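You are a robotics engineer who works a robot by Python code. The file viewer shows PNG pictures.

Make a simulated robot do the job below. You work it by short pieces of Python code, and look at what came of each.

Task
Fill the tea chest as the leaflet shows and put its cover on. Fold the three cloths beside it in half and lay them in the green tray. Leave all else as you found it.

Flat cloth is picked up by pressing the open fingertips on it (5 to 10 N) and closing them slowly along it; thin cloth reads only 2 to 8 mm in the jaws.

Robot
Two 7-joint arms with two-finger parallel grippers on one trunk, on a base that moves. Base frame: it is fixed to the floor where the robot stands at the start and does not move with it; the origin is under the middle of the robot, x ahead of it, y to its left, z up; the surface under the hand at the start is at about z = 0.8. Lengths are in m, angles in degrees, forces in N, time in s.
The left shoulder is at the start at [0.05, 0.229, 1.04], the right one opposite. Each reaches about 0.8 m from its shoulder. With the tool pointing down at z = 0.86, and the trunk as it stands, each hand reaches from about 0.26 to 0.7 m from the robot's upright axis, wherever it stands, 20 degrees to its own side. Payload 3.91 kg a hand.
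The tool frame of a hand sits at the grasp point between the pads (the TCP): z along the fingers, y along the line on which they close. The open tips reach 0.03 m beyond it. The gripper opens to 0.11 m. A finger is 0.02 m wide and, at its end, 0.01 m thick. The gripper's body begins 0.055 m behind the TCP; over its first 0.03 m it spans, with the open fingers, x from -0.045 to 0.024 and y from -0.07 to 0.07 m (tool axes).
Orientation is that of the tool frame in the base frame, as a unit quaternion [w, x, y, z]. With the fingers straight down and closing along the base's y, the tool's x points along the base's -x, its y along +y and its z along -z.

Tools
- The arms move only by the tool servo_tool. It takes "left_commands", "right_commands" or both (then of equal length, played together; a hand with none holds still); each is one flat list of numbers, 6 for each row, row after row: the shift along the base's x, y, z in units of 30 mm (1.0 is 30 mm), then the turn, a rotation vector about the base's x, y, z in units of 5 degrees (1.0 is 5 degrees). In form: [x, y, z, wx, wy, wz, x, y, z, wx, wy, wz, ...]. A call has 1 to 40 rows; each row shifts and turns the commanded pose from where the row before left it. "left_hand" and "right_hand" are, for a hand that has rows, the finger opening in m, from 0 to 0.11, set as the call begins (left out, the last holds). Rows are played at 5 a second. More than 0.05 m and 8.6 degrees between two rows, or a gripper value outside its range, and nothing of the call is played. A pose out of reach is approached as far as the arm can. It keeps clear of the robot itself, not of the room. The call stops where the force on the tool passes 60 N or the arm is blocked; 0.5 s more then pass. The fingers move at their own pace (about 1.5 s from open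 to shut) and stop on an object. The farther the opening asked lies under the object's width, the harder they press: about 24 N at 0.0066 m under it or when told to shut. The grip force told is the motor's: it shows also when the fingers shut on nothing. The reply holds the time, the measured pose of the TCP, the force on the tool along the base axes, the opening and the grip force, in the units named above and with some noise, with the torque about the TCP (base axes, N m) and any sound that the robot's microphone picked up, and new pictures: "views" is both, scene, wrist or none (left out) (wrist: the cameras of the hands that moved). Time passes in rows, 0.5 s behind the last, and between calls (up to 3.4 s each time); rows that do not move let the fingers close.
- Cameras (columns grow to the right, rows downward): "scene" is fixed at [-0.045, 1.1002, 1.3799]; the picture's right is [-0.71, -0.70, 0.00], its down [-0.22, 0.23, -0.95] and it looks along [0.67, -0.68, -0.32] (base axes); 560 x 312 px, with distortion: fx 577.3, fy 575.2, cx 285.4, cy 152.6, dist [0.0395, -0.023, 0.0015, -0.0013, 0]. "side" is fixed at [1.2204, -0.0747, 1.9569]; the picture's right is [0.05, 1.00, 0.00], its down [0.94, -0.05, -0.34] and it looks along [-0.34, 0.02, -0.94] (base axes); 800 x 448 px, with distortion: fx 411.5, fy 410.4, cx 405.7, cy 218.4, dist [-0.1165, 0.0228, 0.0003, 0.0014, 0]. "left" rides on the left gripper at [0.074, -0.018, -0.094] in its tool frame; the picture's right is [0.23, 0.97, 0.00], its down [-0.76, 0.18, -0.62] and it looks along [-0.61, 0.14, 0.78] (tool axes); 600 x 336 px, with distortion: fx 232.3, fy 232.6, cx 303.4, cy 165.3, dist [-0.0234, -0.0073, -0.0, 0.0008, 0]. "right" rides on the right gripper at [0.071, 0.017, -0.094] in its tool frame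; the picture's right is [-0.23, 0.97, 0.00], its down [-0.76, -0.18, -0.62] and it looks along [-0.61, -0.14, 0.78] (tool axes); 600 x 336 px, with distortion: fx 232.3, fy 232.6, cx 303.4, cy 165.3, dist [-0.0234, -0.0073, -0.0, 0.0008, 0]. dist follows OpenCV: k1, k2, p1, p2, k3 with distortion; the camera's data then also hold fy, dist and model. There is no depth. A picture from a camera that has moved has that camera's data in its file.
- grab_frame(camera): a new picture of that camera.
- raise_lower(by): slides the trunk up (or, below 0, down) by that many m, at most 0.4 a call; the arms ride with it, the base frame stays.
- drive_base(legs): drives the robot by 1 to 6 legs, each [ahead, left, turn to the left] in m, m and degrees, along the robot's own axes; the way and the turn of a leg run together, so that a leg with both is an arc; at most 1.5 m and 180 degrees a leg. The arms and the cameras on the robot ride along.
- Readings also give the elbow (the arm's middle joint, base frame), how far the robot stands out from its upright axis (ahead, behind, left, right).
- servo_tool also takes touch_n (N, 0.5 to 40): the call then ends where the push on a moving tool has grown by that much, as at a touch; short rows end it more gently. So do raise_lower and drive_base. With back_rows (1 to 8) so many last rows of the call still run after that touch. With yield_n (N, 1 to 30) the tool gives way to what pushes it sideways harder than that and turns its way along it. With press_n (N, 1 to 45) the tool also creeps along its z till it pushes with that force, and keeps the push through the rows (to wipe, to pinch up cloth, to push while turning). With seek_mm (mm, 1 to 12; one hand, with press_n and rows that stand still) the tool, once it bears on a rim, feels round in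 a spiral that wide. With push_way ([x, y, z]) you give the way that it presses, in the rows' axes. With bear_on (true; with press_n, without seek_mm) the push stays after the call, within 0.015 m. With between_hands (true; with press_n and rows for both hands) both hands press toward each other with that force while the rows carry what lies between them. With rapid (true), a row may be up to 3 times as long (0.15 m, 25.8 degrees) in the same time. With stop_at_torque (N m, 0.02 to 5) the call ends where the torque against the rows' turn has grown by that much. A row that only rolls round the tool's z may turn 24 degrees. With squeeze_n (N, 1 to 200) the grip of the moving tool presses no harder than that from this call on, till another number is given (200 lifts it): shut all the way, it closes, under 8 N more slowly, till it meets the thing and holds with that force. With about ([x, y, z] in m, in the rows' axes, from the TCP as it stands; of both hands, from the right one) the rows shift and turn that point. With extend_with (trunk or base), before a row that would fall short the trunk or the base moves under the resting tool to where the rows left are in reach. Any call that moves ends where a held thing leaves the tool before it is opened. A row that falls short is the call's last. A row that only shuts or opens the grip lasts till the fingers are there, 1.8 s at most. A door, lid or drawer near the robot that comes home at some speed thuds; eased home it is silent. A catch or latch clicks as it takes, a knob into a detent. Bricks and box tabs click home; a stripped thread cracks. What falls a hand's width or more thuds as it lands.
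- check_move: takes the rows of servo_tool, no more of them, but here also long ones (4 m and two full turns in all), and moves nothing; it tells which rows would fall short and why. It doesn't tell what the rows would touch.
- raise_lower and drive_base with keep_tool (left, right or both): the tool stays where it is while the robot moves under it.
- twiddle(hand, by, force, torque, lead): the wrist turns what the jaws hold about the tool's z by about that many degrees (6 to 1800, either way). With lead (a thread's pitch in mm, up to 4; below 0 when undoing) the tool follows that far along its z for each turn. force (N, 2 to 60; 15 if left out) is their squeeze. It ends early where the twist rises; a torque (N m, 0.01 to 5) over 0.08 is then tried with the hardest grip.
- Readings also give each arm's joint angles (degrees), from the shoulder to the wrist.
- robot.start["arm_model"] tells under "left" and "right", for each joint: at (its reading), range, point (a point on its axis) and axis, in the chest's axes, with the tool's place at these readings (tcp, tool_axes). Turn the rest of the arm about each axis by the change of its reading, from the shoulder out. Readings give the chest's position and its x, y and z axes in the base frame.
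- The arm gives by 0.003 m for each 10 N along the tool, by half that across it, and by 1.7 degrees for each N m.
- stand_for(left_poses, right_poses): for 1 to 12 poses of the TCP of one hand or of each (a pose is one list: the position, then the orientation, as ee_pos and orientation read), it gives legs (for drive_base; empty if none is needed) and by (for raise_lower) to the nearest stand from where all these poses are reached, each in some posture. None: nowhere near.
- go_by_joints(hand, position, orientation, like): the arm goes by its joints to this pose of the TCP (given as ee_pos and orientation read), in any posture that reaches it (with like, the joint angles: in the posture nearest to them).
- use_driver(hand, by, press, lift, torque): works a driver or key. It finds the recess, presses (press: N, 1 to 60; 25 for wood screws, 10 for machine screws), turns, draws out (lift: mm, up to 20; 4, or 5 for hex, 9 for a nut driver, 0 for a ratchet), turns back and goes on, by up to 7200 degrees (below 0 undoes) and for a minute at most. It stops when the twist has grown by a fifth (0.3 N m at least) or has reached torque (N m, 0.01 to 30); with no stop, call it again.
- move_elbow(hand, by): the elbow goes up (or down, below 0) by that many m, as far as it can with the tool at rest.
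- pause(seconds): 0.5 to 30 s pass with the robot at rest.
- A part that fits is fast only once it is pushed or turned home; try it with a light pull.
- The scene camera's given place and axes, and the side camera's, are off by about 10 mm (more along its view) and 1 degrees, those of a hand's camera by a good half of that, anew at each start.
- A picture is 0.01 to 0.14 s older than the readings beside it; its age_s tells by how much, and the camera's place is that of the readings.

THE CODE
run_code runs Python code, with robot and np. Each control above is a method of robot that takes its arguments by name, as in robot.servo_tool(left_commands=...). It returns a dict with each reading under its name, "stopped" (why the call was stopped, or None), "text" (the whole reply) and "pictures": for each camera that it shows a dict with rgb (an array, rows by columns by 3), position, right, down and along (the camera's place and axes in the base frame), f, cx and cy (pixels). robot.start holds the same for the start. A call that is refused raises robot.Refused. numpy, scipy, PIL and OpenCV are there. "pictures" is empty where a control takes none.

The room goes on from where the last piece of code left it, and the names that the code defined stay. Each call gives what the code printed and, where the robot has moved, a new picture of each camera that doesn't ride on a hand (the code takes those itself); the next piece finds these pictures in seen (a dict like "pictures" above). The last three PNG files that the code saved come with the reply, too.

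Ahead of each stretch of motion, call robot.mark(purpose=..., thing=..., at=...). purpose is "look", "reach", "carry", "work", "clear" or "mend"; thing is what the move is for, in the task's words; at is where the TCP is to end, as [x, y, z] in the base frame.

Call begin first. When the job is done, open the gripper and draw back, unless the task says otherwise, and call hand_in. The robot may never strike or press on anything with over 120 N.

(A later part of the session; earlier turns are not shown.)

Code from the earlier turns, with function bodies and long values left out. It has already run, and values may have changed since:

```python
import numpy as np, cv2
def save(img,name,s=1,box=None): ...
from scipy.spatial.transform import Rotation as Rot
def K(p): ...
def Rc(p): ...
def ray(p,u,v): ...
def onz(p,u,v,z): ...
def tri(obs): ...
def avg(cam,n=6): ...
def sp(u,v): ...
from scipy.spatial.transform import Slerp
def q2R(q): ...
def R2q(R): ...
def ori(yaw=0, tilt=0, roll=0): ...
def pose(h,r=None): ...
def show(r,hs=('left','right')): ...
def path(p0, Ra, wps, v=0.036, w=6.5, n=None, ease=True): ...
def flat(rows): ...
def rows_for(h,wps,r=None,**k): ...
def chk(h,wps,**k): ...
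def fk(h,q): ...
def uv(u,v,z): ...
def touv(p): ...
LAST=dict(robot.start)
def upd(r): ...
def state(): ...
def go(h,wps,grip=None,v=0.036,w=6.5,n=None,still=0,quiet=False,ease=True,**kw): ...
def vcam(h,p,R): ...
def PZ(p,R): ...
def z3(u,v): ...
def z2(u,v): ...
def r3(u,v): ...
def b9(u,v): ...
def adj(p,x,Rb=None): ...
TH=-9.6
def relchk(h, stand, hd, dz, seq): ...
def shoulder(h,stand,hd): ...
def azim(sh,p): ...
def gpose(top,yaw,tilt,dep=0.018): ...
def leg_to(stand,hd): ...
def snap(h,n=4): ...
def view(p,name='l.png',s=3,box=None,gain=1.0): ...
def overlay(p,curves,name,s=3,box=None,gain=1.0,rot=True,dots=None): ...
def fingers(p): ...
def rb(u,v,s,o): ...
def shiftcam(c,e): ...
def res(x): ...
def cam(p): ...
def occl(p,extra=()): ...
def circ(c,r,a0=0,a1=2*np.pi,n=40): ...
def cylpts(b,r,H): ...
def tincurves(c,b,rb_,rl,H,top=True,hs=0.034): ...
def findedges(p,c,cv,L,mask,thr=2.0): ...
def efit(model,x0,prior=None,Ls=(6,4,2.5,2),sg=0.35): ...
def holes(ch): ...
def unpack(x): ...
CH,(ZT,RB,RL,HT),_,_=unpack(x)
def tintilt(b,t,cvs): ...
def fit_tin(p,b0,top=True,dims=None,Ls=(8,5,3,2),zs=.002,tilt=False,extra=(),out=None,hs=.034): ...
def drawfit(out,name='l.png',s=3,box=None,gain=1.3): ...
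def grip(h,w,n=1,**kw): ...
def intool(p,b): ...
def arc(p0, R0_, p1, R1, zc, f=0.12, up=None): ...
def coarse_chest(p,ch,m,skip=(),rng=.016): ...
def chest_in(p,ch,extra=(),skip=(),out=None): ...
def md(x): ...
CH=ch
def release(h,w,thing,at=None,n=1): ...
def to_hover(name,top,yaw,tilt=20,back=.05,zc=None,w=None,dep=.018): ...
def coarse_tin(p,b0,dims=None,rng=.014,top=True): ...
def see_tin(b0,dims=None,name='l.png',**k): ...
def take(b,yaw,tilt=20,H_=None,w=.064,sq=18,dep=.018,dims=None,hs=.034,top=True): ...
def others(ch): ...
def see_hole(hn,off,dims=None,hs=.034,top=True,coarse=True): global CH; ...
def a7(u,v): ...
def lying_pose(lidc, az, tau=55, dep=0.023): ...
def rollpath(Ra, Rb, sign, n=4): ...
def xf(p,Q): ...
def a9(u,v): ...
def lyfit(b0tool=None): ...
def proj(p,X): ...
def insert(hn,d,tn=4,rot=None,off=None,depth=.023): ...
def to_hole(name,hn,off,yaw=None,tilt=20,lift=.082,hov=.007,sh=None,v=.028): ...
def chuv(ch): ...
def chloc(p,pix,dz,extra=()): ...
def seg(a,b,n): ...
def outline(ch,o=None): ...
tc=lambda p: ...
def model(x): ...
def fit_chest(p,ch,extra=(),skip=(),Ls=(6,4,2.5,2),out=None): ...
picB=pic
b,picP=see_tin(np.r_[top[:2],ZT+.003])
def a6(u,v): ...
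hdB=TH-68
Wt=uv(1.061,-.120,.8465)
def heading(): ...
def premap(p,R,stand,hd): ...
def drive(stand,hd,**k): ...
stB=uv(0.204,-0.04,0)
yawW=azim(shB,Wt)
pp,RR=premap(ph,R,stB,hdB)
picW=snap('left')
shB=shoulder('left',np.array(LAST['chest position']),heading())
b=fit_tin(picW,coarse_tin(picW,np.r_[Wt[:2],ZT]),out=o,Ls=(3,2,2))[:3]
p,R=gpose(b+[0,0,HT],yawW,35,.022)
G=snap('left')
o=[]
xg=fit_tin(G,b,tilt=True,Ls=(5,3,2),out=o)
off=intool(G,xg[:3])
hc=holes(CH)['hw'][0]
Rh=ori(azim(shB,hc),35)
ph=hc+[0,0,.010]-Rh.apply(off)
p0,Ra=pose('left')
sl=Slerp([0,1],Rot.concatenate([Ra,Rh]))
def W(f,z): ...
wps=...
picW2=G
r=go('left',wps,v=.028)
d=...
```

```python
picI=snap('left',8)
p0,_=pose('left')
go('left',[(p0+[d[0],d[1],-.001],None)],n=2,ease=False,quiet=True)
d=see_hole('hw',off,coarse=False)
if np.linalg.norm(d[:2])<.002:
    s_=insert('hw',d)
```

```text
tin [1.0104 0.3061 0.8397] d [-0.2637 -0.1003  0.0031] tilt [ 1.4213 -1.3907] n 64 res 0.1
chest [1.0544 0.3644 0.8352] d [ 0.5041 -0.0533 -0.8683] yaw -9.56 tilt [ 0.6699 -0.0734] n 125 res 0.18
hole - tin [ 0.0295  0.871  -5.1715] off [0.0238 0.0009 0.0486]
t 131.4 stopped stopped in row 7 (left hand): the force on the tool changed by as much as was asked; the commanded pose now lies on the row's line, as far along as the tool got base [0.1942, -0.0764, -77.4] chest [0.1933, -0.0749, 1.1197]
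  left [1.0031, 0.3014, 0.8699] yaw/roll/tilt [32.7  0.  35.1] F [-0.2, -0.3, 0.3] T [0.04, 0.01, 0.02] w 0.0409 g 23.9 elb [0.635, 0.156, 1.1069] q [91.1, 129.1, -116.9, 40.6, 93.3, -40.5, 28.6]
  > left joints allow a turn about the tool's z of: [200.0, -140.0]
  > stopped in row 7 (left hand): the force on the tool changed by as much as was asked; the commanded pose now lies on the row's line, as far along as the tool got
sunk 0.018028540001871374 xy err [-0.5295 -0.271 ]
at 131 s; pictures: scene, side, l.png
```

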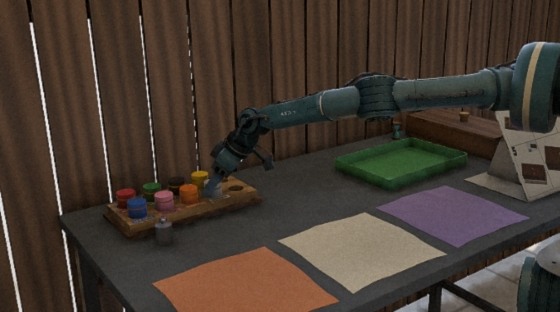

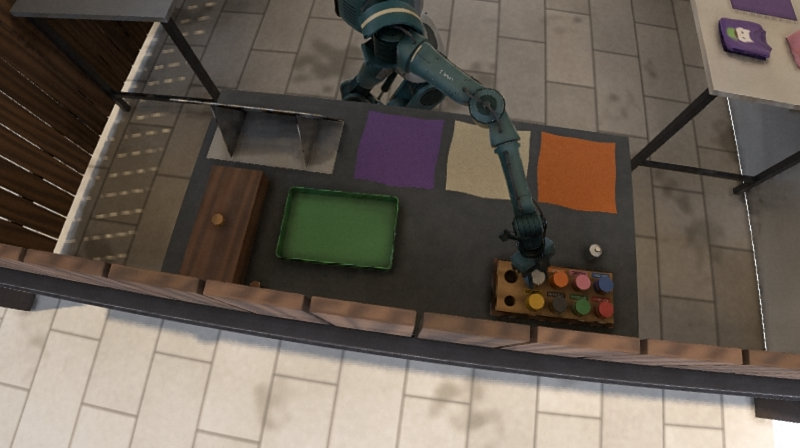

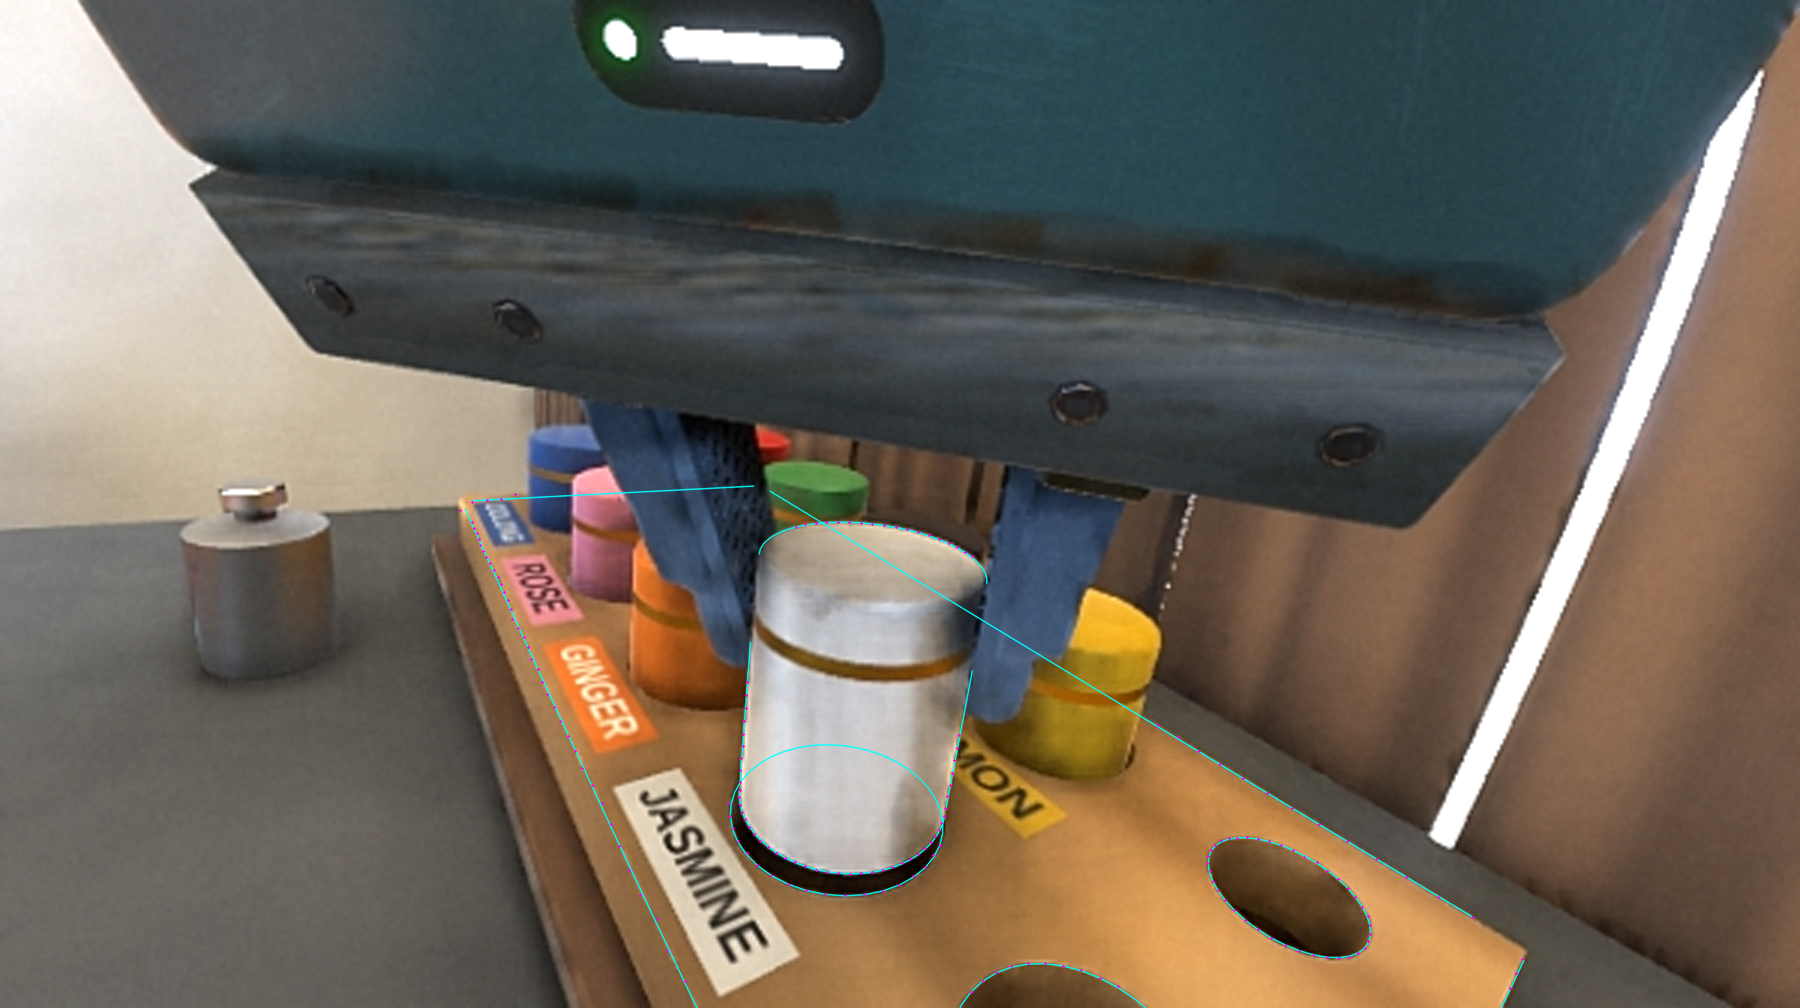

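```python
release('left',.053,'white tea tin')
def timercurves(c,b,r,H,t):
    d=c['position']-b;az=np.arctan2(d[1],d[0]);al=np.arccos(r/np.hypot(d[0],d[1]))
    return [circ(b,r,az-al,az+al,24),circ(b+[0,0,H],r,az+al,az+2*np.pi-al,24),circ(b+[0,0,H-t],r,az-al*.9,az+al*.9,20)]
cs_=[cam(picW),cam(picW2)]
top0,e=tri([(cs_[0],*r3(1412,770)),(cs_[1],*r3(1648,626))]);print(top0,e)
b0=np.r_[top0[:2],.7995]
def md(x): return [(p,c,cv,None) for p,c in zip((picW,picW2),cs_) for cv in timercurves(c,x[:3],*x[3:6])]
x,F,s_=efit(md,np.r_[b0,.014,top0[2]-.7995,.005],lambda x:[(x[2]-.7995)/.001],Ls=(4,3,2,2));print(x,touv(x[:3]),np.median(abs(s_.fun))*.35)
TM=x.copy();o=list(zip(md(x),F));drawfit(o[3:],'a.png',8,(470,180,600,310))
# infuser
c=cam(picI)
def infcurves(c,b,r,H):
    d=c['position']-b;az=np.arctan2(d[1],d[0]);al=np.arccos(r/np.hypot(d[0],d[1]))
    cv=[circ(b+[0,0,H],r,az-np.pi*.75,az+np.pi*.75,40),circ(b,r,az-al,az+al,20)]
    for s in(1,-1):
        q=b+r*np.array([np.cos(az+s*al),np.sin(az+s*al),0]);cv.append(q+np.outer(np.linspace(.003,H-.003,12),[0,0,1]))
    return cv
for p,a,zt in((picI,(229,531),.8025),(picB,(524,550),.7975),(picP,(973,499),.7985)):
    c=cam(p);t0=onz(c,*r3(*a),zt+.042)
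    def md(x): return [(p,c,cv,occl(p)) for cv in infcurves(c,x[:3],x[3],x[4])]
    x,F,s_=efit(md,np.r_[t0[:2],zt,.018,.042],lambda x:[(x[2]-zt)/.0005],Ls=(4,3,2,2));print(x,np.median(abs(s_.fun))*.35)
    if p is picI: drawfit(list(zip(md(x),F)),'b.png',10,(30,150,130,240))
```

```text
t 132.0 stopped None base [0.1942, -0.0765, -77.4] chest [0.1934, -0.0749, 1.1198]
  left [1.0032, 0.3025, 0.8697] yaw/roll/tilt [32.7  0.  35.1] F [0.4, -0.1, -0.1] T [0.01, 0.02, 0.04] w 0.0528 g 0.1 elb [0.635, 0.156, 1.1069] q [91.3, 129.1, -116.9, 40.3, 93.3, -40.5, 28.2]
  > left joints allow a turn about the tool's z of: [200.0, -140.0]
[ 1.0123 -0.4664  0.8516] [array([-0.5, -0.6]), array([0.8, 0.7])]
[ 1.0109 -0.4638  0.8023  0.0135  0.0508  0.0068] [ 1.0741 -0.2887  0.8023] 0.21837997514747257
[0.9379 0.5019 0.8025 0.0182 0.0441] 0.20430485557332245
[0.9402 0.4898 0.7975 0.0178 0.0472] 0.19203255884840043
[0.9363 0.4932 0.7985 0.0175 0.0478] 0.1262923971246797
at 132 s; pictures: scene, side, a.png, b.png
```

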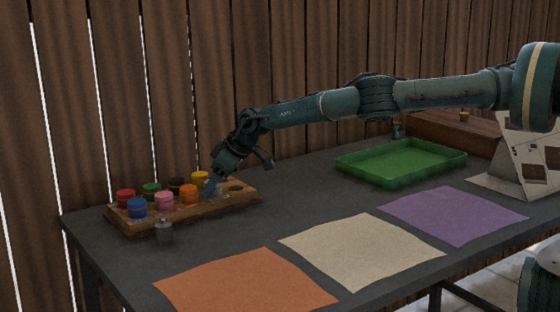

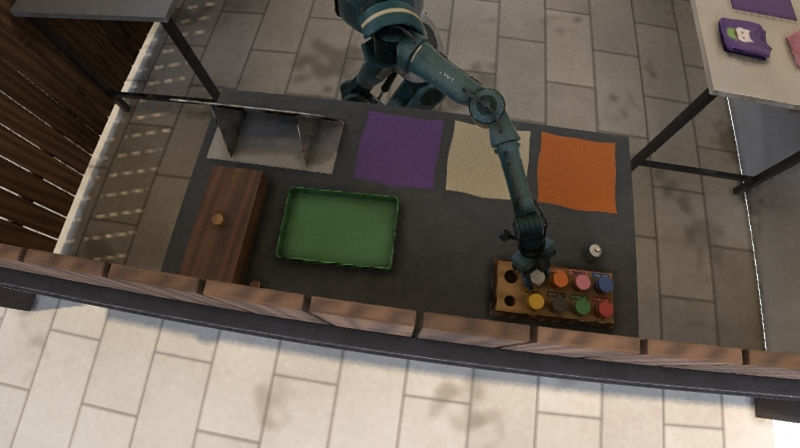

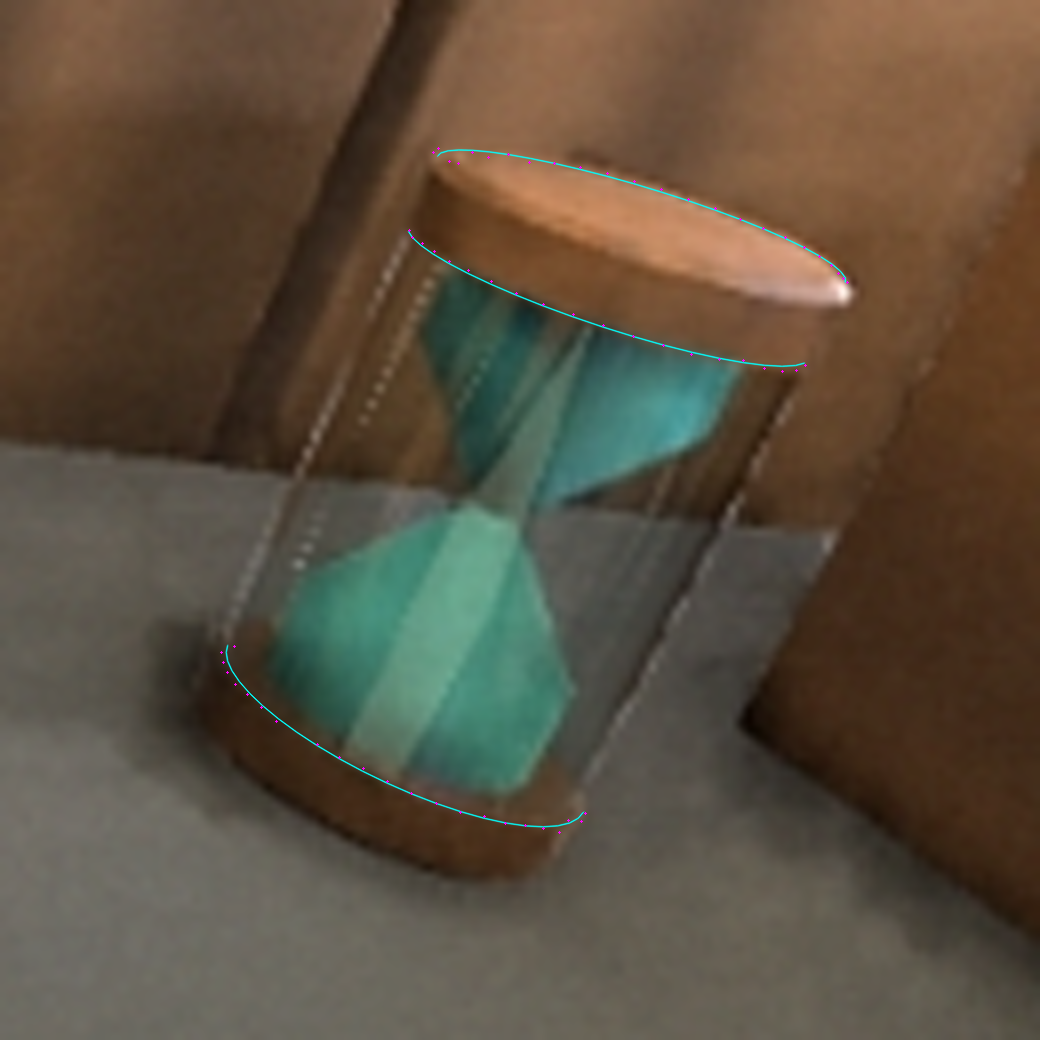

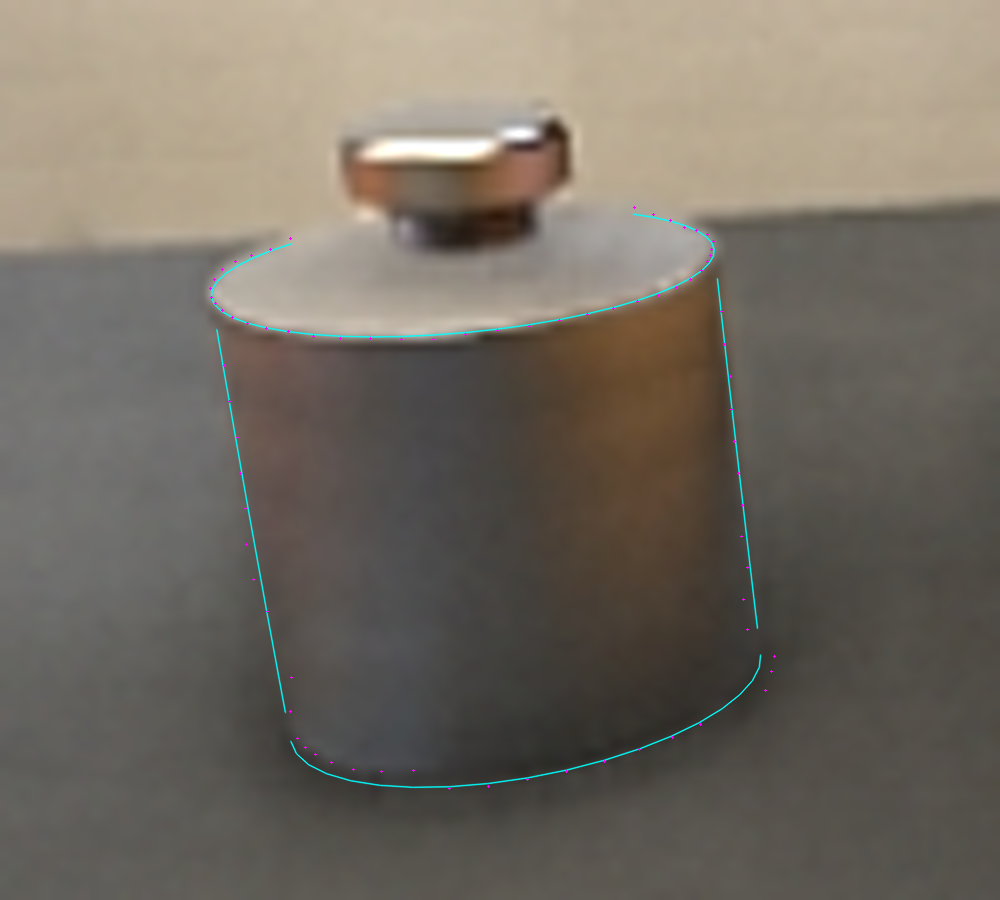

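```python
Tt=np.array([1.012,-.4655,.8535]);yawT=azim(shB,Tt)
p,R=gpose(Tt,yawT,37,.024);ph=p-R.apply([0,0,.06]);p0,Ra=pose('left');print(touv(p),yawT-TH,np.linalg.norm(p-R.apply([0,0,.19])-shB-[0,0,1.12]))
wps=arc(p0,Ra,ph,R,.925)
r=chk('left',wps+[(p,R),(p+[0,0,.06],R)])
if r['text'].startswith('every'):
    robot.mark(purpose='reach',thing='tea timer',at=p.tolist())
    r=go('left',wps)
    picT=snap('left',6);view(picT,gain=1.3)
```

```text
[ 1.0672 -0.2865  0.8535] -24.252984984189126 0.5910024982668995
27 every row is in reach
t 137.2 stopped None base [0.1942, -0.0764, -77.4] chest [0.1935, -0.0748, 1.121]
  left [0.9746, -0.4408, 0.9012] yaw/roll/tilt [-33.6  -0.1  37.1] F [0.6, 0.2, -0.5] T [-0.02, 0.04, -0.04] w 0.0528 g 0.1 elb [0.7338, -0.1159, 1.084] q [67.6, 72.5, -71.5, 60.4, 62.9, -53.5, 39.7]
  > left joints allow a turn about the tool's z of: [210.0, -130.0]
at 137 s; pictures: scene, side, l.png
```

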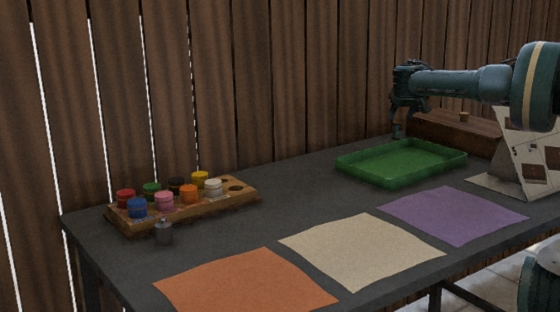

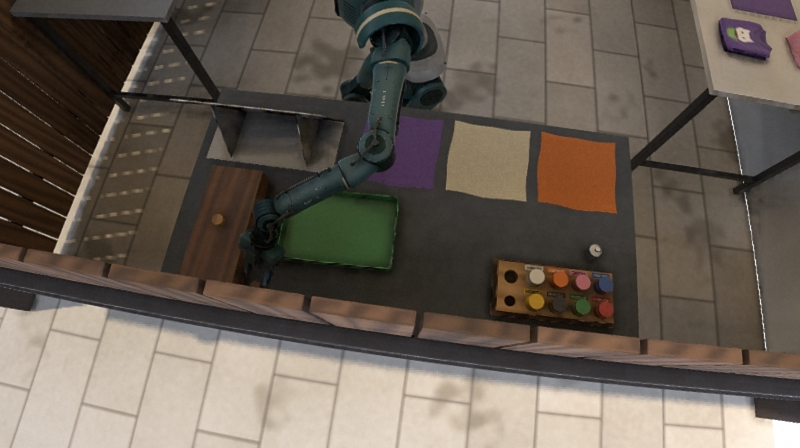

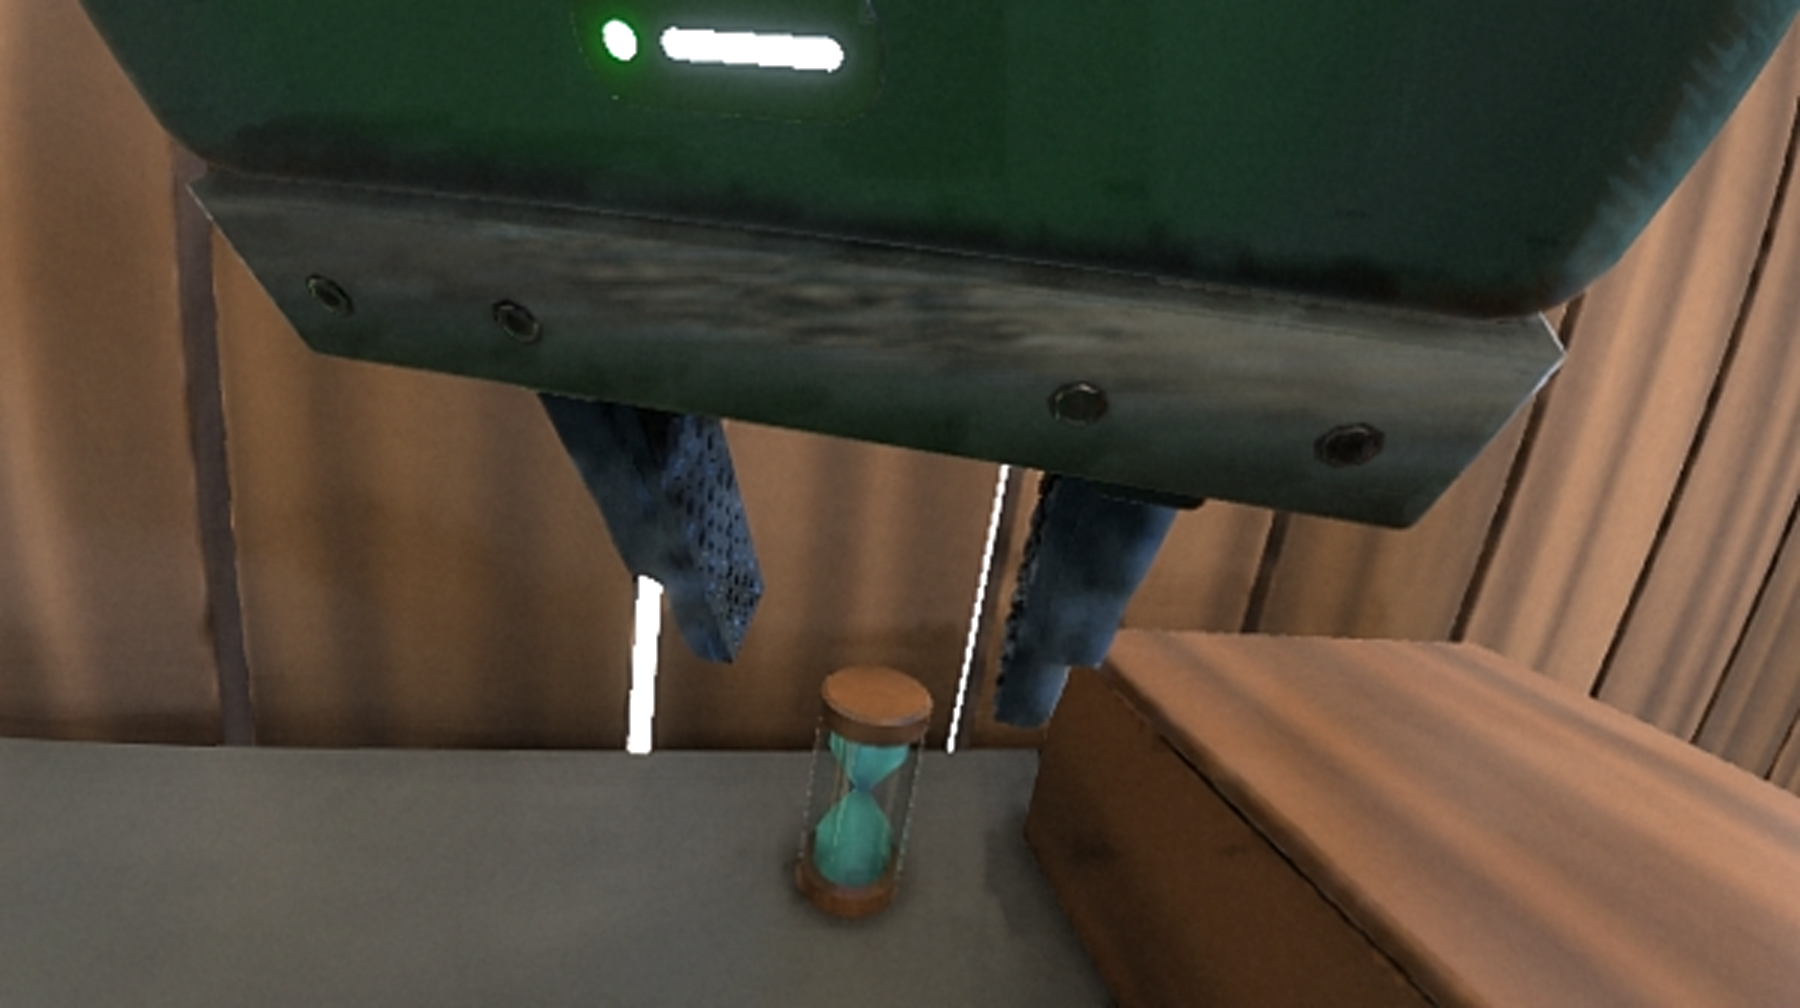

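```python
def timercurves(c,b,r,H,t):
    d=c['position']-b;az=np.arctan2(d[1],d[0]);al=np.arccos(r/np.hypot(d[0],d[1]))
    cv=[circ(b,r,az-al,az+al,24),circ(b+[0,0,H],r,az+al,az+2*np.pi-al,24),circ(b+[0,0,H-t],r,az-al*.9,az+al*.9,20)]
    for s in(1,-1):
        q=b+r*np.array([np.cos(az+s*al),np.sin(az+s*al),0])
        cv+=[q+np.outer(np.linspace(.001,t-.001,4),[0,0,1]),q+np.outer(np.linspace(H-t+.001,H-.001,4),[0,0,1])]
    return cv
c=cam(picT);t0=onz(c,*r3(877,695),.854)
def md(x): return [(picT,c,cv,None) for cv in timercurves(c,x[:3],*x[3:6])]
x,F,s_=efit(md,np.r_[t0[:2],.797,.014,.057,.006],lambda x:[(x[2]-.797)/.0005],Ls=(2.5,2,1.5));print(x,touv(x[:3]),np.median(abs(s_.fun))*.35)
drawfit(list(zip(md(x),F)),'a.png',10,(240,205,360,320))
X,e=tri([(cam(picW),*r3(1412,770)),(cam(picW2),*r3(1648,626)),(c,*r3(877,695))]);print(X,e)
print('cover corner',touv(onz(c,*r3(1027,835),.797)),touv(onz(c,*r3(1105,1000),.797)))
```

```text
[ 1.0081 -0.4628  0.797   0.0134  0.0586  0.0064] [ 1.0712 -0.2882  0.797 ] 0.2186238314318301
[ 1.0115 -0.4648  0.8524] [array([-0.2, -0.5]), array([0.6, 1.3]), array([-0.2, -0.6])]
cover corner [ 1.0874 -0.3477  0.797 ] [ 1.0315 -0.3426  0.797 ]
at 137 s; pictures: a.png
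```

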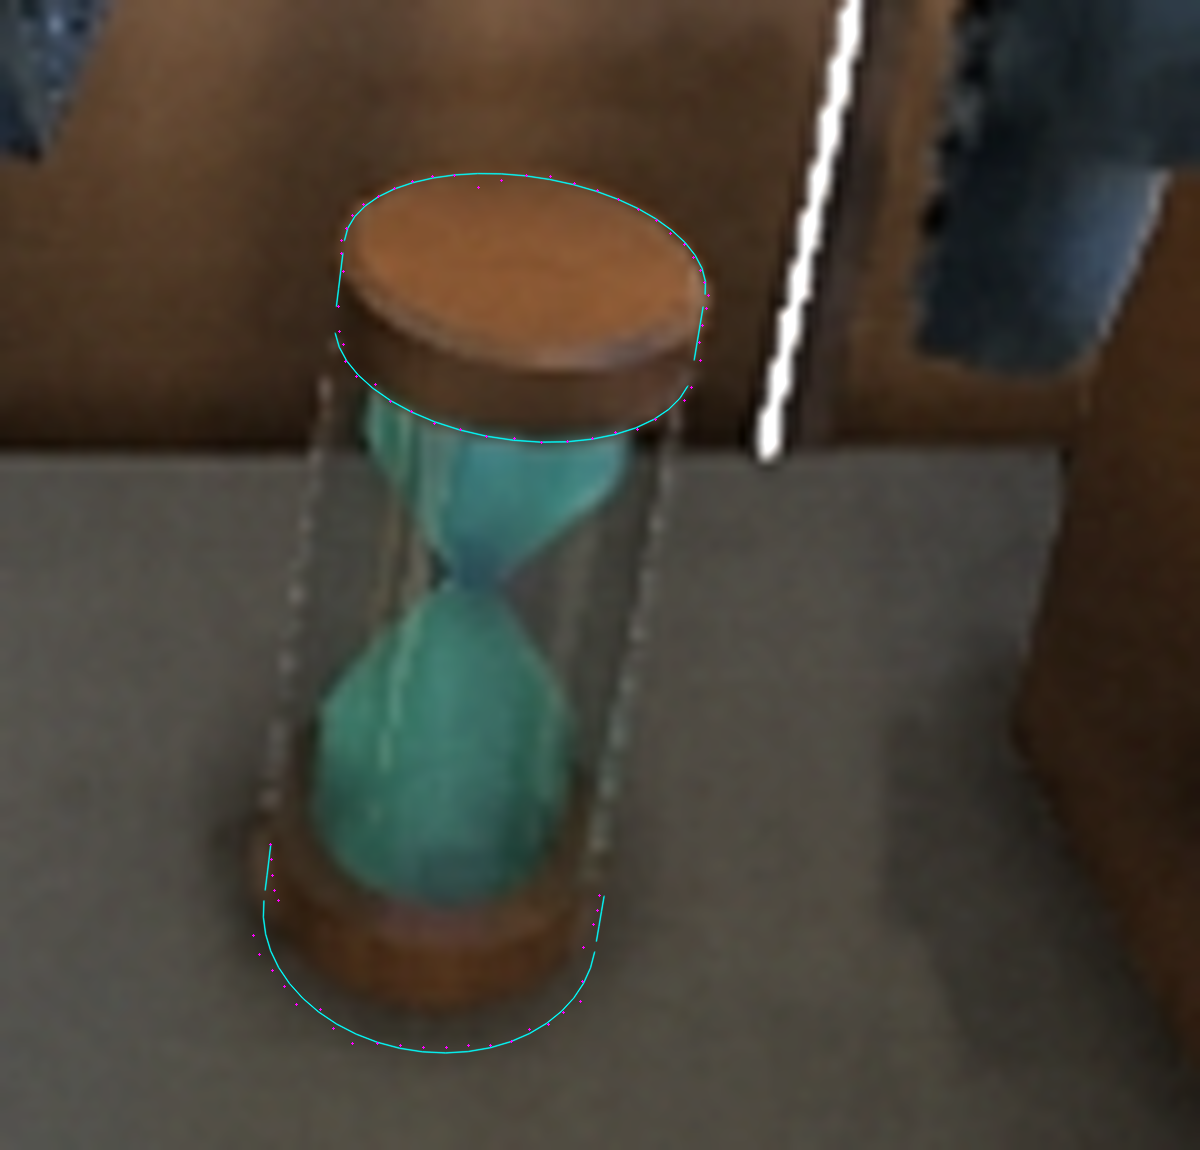

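```python
Tt=np.array([1.0115,-.4648,.8528]);p,R=gpose(Tt,yawT,37,.026)
r=go('left',[(p,R)],v=.02,grip=.046)
picT2=snap('left',6)
c=cam(picT2)
def md(x): return [(picT2,c,cv,occl(picT2)) for cv in timercurves(c,x[:3],*x[3:6])[1:]]
x,F,s_=efit(md,np.r_[Tt[:2],.797,.0138,.0558,.0063],lambda x:[(x[2]-.797)/.0005,(x[4]-.0558)/.0005],Ls=(4,2.5,2,1.5));print(x,intool(picT2,x[:3]+[0,0,.043]),np.median(abs(s_.fun))*.35)
drawfit(list(zip(md(x),F)),'a.png',6,(200,140,400,320))
```

```text
t 138.9 stopped None base [0.1942, -0.0765, -77.4] chest [0.1935, -0.0747, 1.121]
  left [1.0053, -0.4599, 0.8509] yaw/roll/tilt [-33.6   0.   37.2] F [0.4, 0.2, -0.2] T [-0.02, 0.03, -0.03] w 0.0458 g 0.1 elb [0.7161, -0.1729, 1.0571] q [65.7, 60.3, -69.8, 36.9, 67.7, -45.4, 26.9]
  > left joints allow a turn about the tool's z of: [200.0, -150.0]
[ 1.0148 -0.4657  0.797   0.0138  0.0558  0.0075] [-0.0023  0.0004  0.0154] 0.28186486099045505
at 139 s; pictures: scene, side, a.png
```

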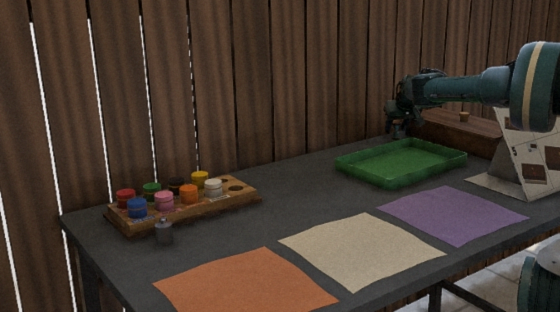

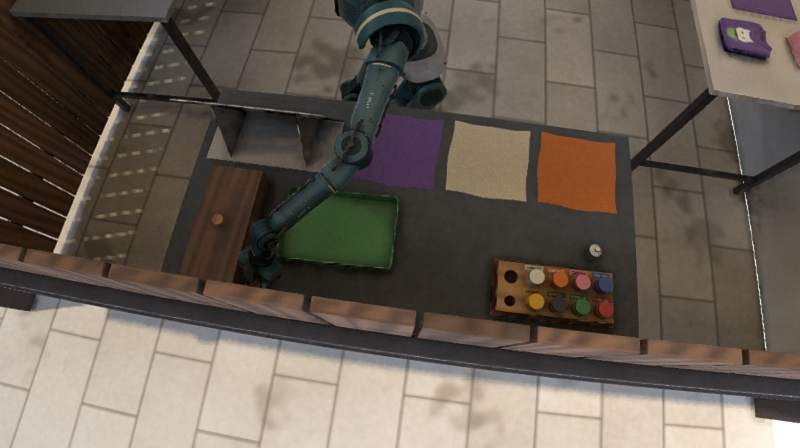

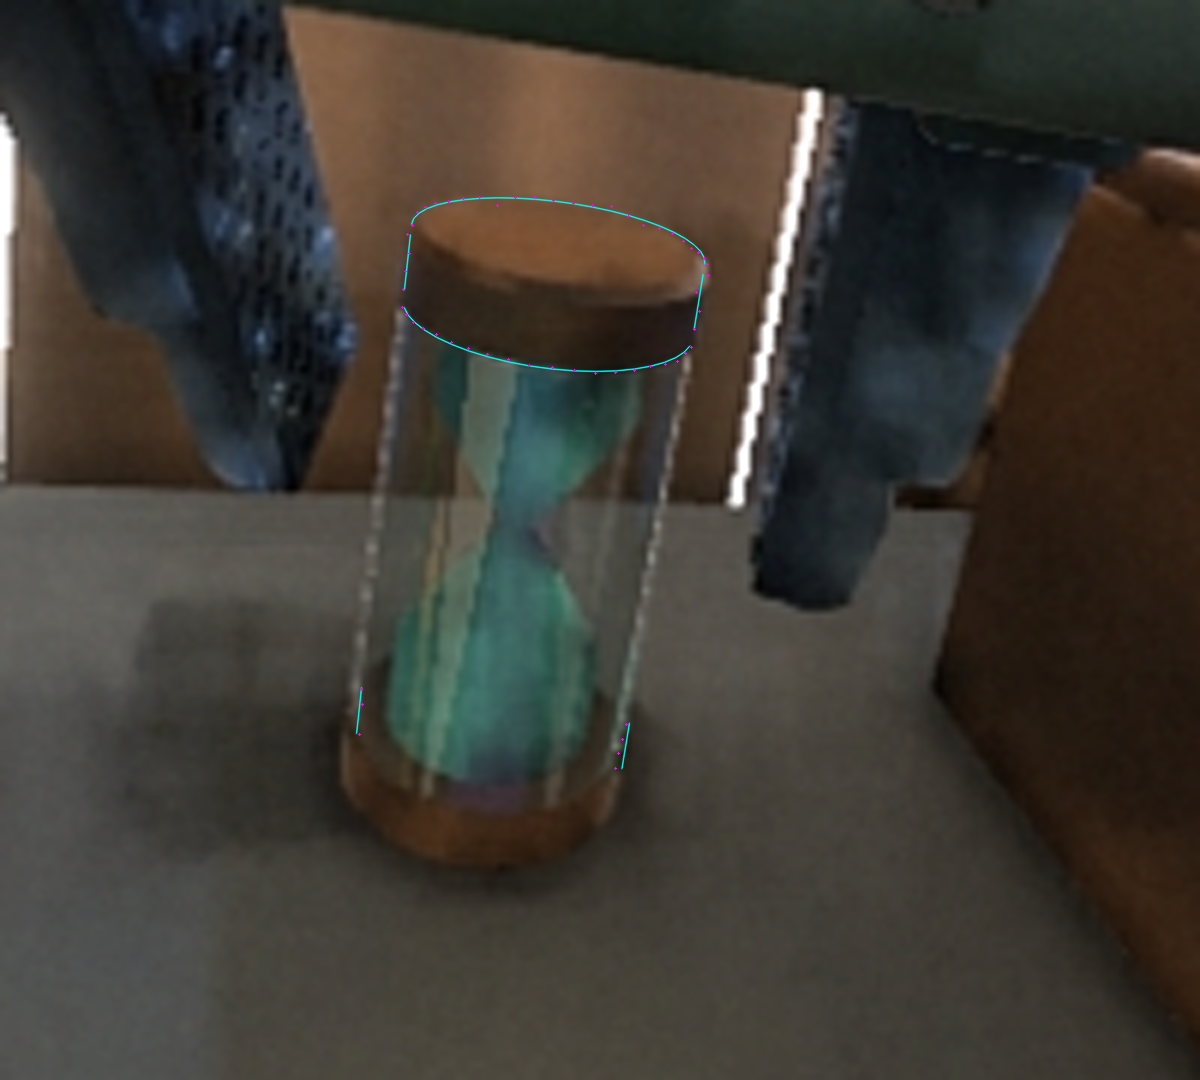

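```python
r=grip('left',0.0,squeeze_n=16)
picT3=snap('left',8);view(picT3,'a.png',6,(200,140,400,320),1.4)
It=np.array([.9400,.4905,.8425])
for vs in (0.40,0.45):
    st=uv(0.204,vs,0);sh=shoulder('left',st,hdB);print('shoulder',touv(sh))
    Hh=holes(CH)
    for nm,tops,tl,yw in [('timer',[Hh['ht'][0]+[0,0,.037]],37,None),('inf',[It,Hh['hi'][0]+[0,0,.026]],10,-10),('cover',[CH['c']+[0,0,.075]],0,TH)]:
        seq=[]
        for top in tops:
            p,R=gpose(top,azim(sh,top) if yw is None else yw,tl,.022)
            seq+=[(p+[0,0,.07],R),(p,R),(p+[0,0,.07],R)]
            print(round(float(np.linalg.norm(p-R.apply([0,0,.19])-sh-[0,0,1.12])),3),end=' ')
        print(nm,tl,end=': ');relchk('left',st,hdB,0.0,seq)
```

```text
t 140.0 stopped None base [0.1942, -0.0765, -77.4] chest [0.1935, -0.0748, 1.121]
  left [1.0054, -0.4599, 0.851] yaw/roll/tilt [-34.2   0.1  37.2] F [0.4, 0.0, -0.3] T [-0.01, 0.01, -0.03] w 0.0272 g 13.9 elb [0.7161, -0.1729, 1.0571] q [65.6, 60.4, -69.6, 37.0, 68.1, -45.3, 26.1]
  > left joints allow a turn about the tool's z of: [200.0, -150.0]
shoulder [0.4351 0.4394 0.    ]
0.464 timer 37: every row is in reach
0.432 0.479 inf 10: every row is in reach
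0.552 cover 0: every row is in reach
shoulder [0.4351 0.4894 0.    ]
0.469 timer 37: every row is in reach
0.412 0.485 inf 10: every row is in reach
0.546 cover 0: every row is in reach
at 140 s; pictures: scene, side, a.png
```

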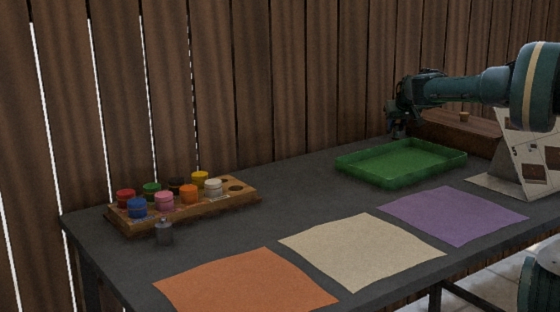

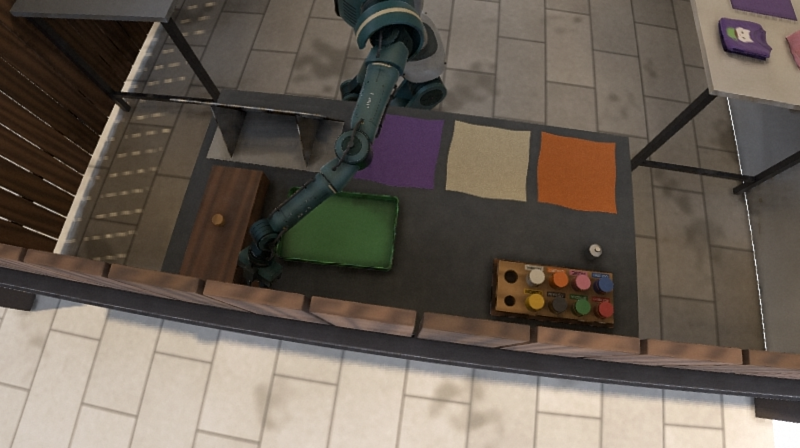

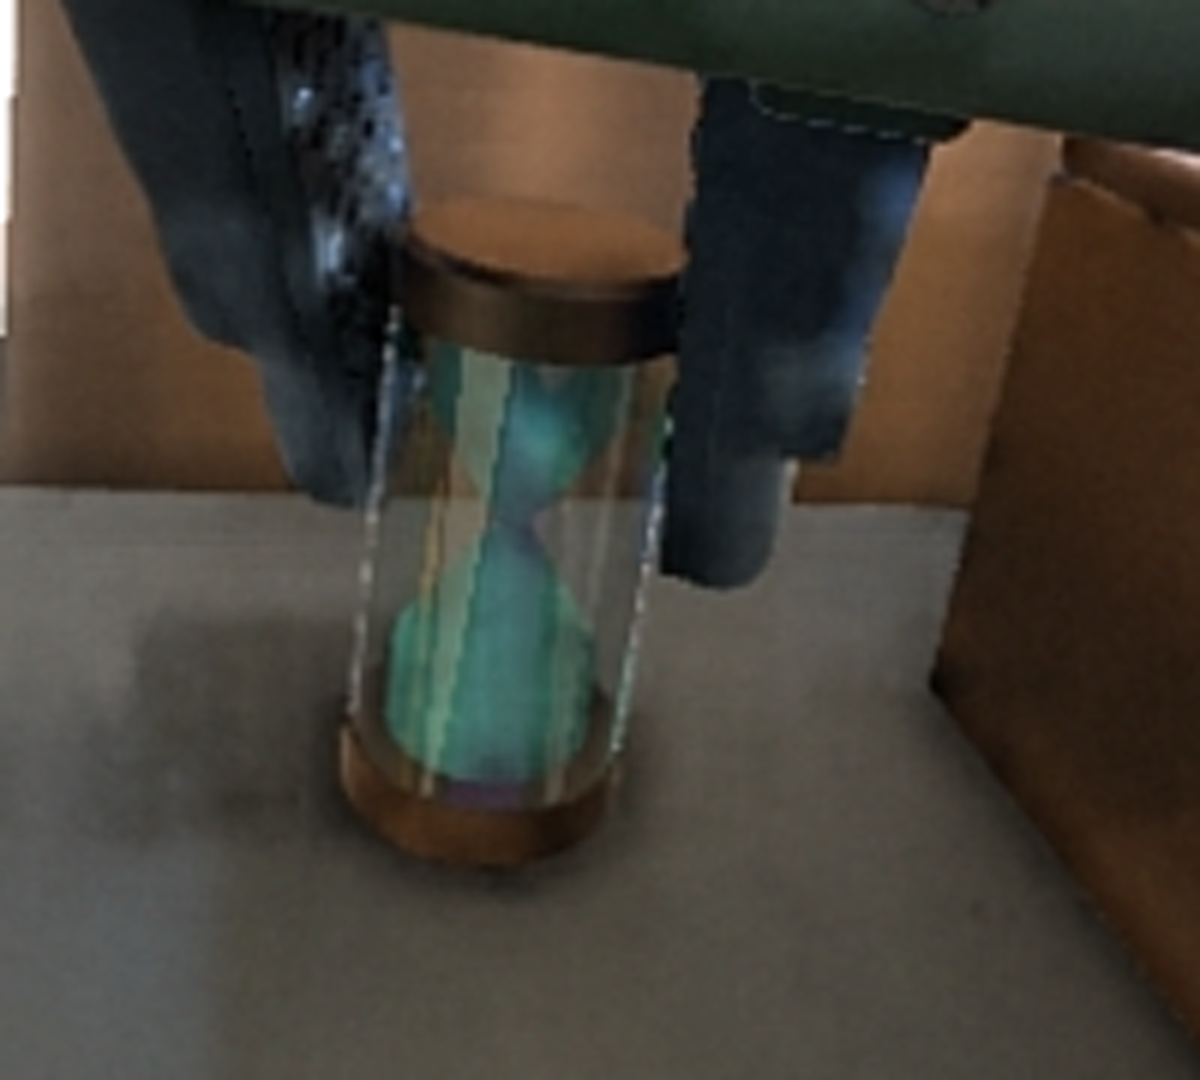

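```python
offT=intool(picT3,np.array([1.0135,-.4652,.797]));print(offT)
stC=uv(0.204,0.41,0);shC=shoulder('left',stC,hdB)
CH['c']=np.array([1.0595,.361,.8315]);hc=holes(CH)['ht'][0]
Rh=ori(azim(shC,hc),37);ph=hc+[0,0,.038]-Rh.apply(offT)
pp,RR=premap(ph,Rh,stC,hdB);p0,Ra=pose('left');print(touv(pp))
robot.mark(purpose='carry',thing='tea timer',at=(ph-[0,0,.0565]).tolist())
r=go('left',[(p0+[-.004,.006,.04],None),(p0+(pp-p0)*.35+[0,0,.04],Slerp([0,1],Rot.concatenate([Ra,RR]))(.35)),(pp,RR)],v=.026)
if not r['stopped']:
    r=drive(stC,hdB)
    picT4=snap('left',8);view(picT4,gain=1.2)
```

```text
[0.0249 0.0001 0.0489]
[ 1.0082 -0.0473  0.9235]
t 143.0 stopped None base [0.1942, -0.0765, -77.4] chest [0.1935, -0.0748, 1.1194]
  left [0.9865, -0.2142, 0.9238] yaw/roll/tilt [-13.9   0.   36.8] F [0.4, 0.0, -0.7] T [0.01, 0.01, 0.0] w 0.027 g 13.4 elb [0.71, 0.0488, 1.159] q [60.2, 107.2, -78.4, 88.7, 66.1, -50.6, 61.1]
  > left joints allow a turn about the tool's z of: [240.0, -110.0]
leg [-0.418  0.169  0.096]
t 146.0 stopped None base [0.2683, 0.3739, -77.5] chest [0.2682, 0.3719, 1.1195]
  left [1.0613, 0.2342, 0.9238] yaw/roll/tilt [-13.8  -0.   36.8] F [0.5, 0.0, -0.7] T [0.02, 0.01, -0.01] w 0.027 g 13.7 elb [0.7839, 0.4968, 1.159] q [60.2, 107.1, -78.3, 88.7, 66.0, -50.6, 61.1]
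  right [-0.0554, -0.0738, 1.1405] yaw/roll/tilt [-86.    0.1  36.9] F [-0.3, -0.3, 0.0] T [0.03, -0.05, 0.03] w 0.11 g 0.1 elb [-0.2481, 0.2081, 1.1241] q [116.7, 93.4, -76.7, 125.7, -91.8, 95.1, -141.0]
stand [0.2024 0.4114 1.1195] -67.93147483159981
at 146 s; pictures: scene, side, l.png
```

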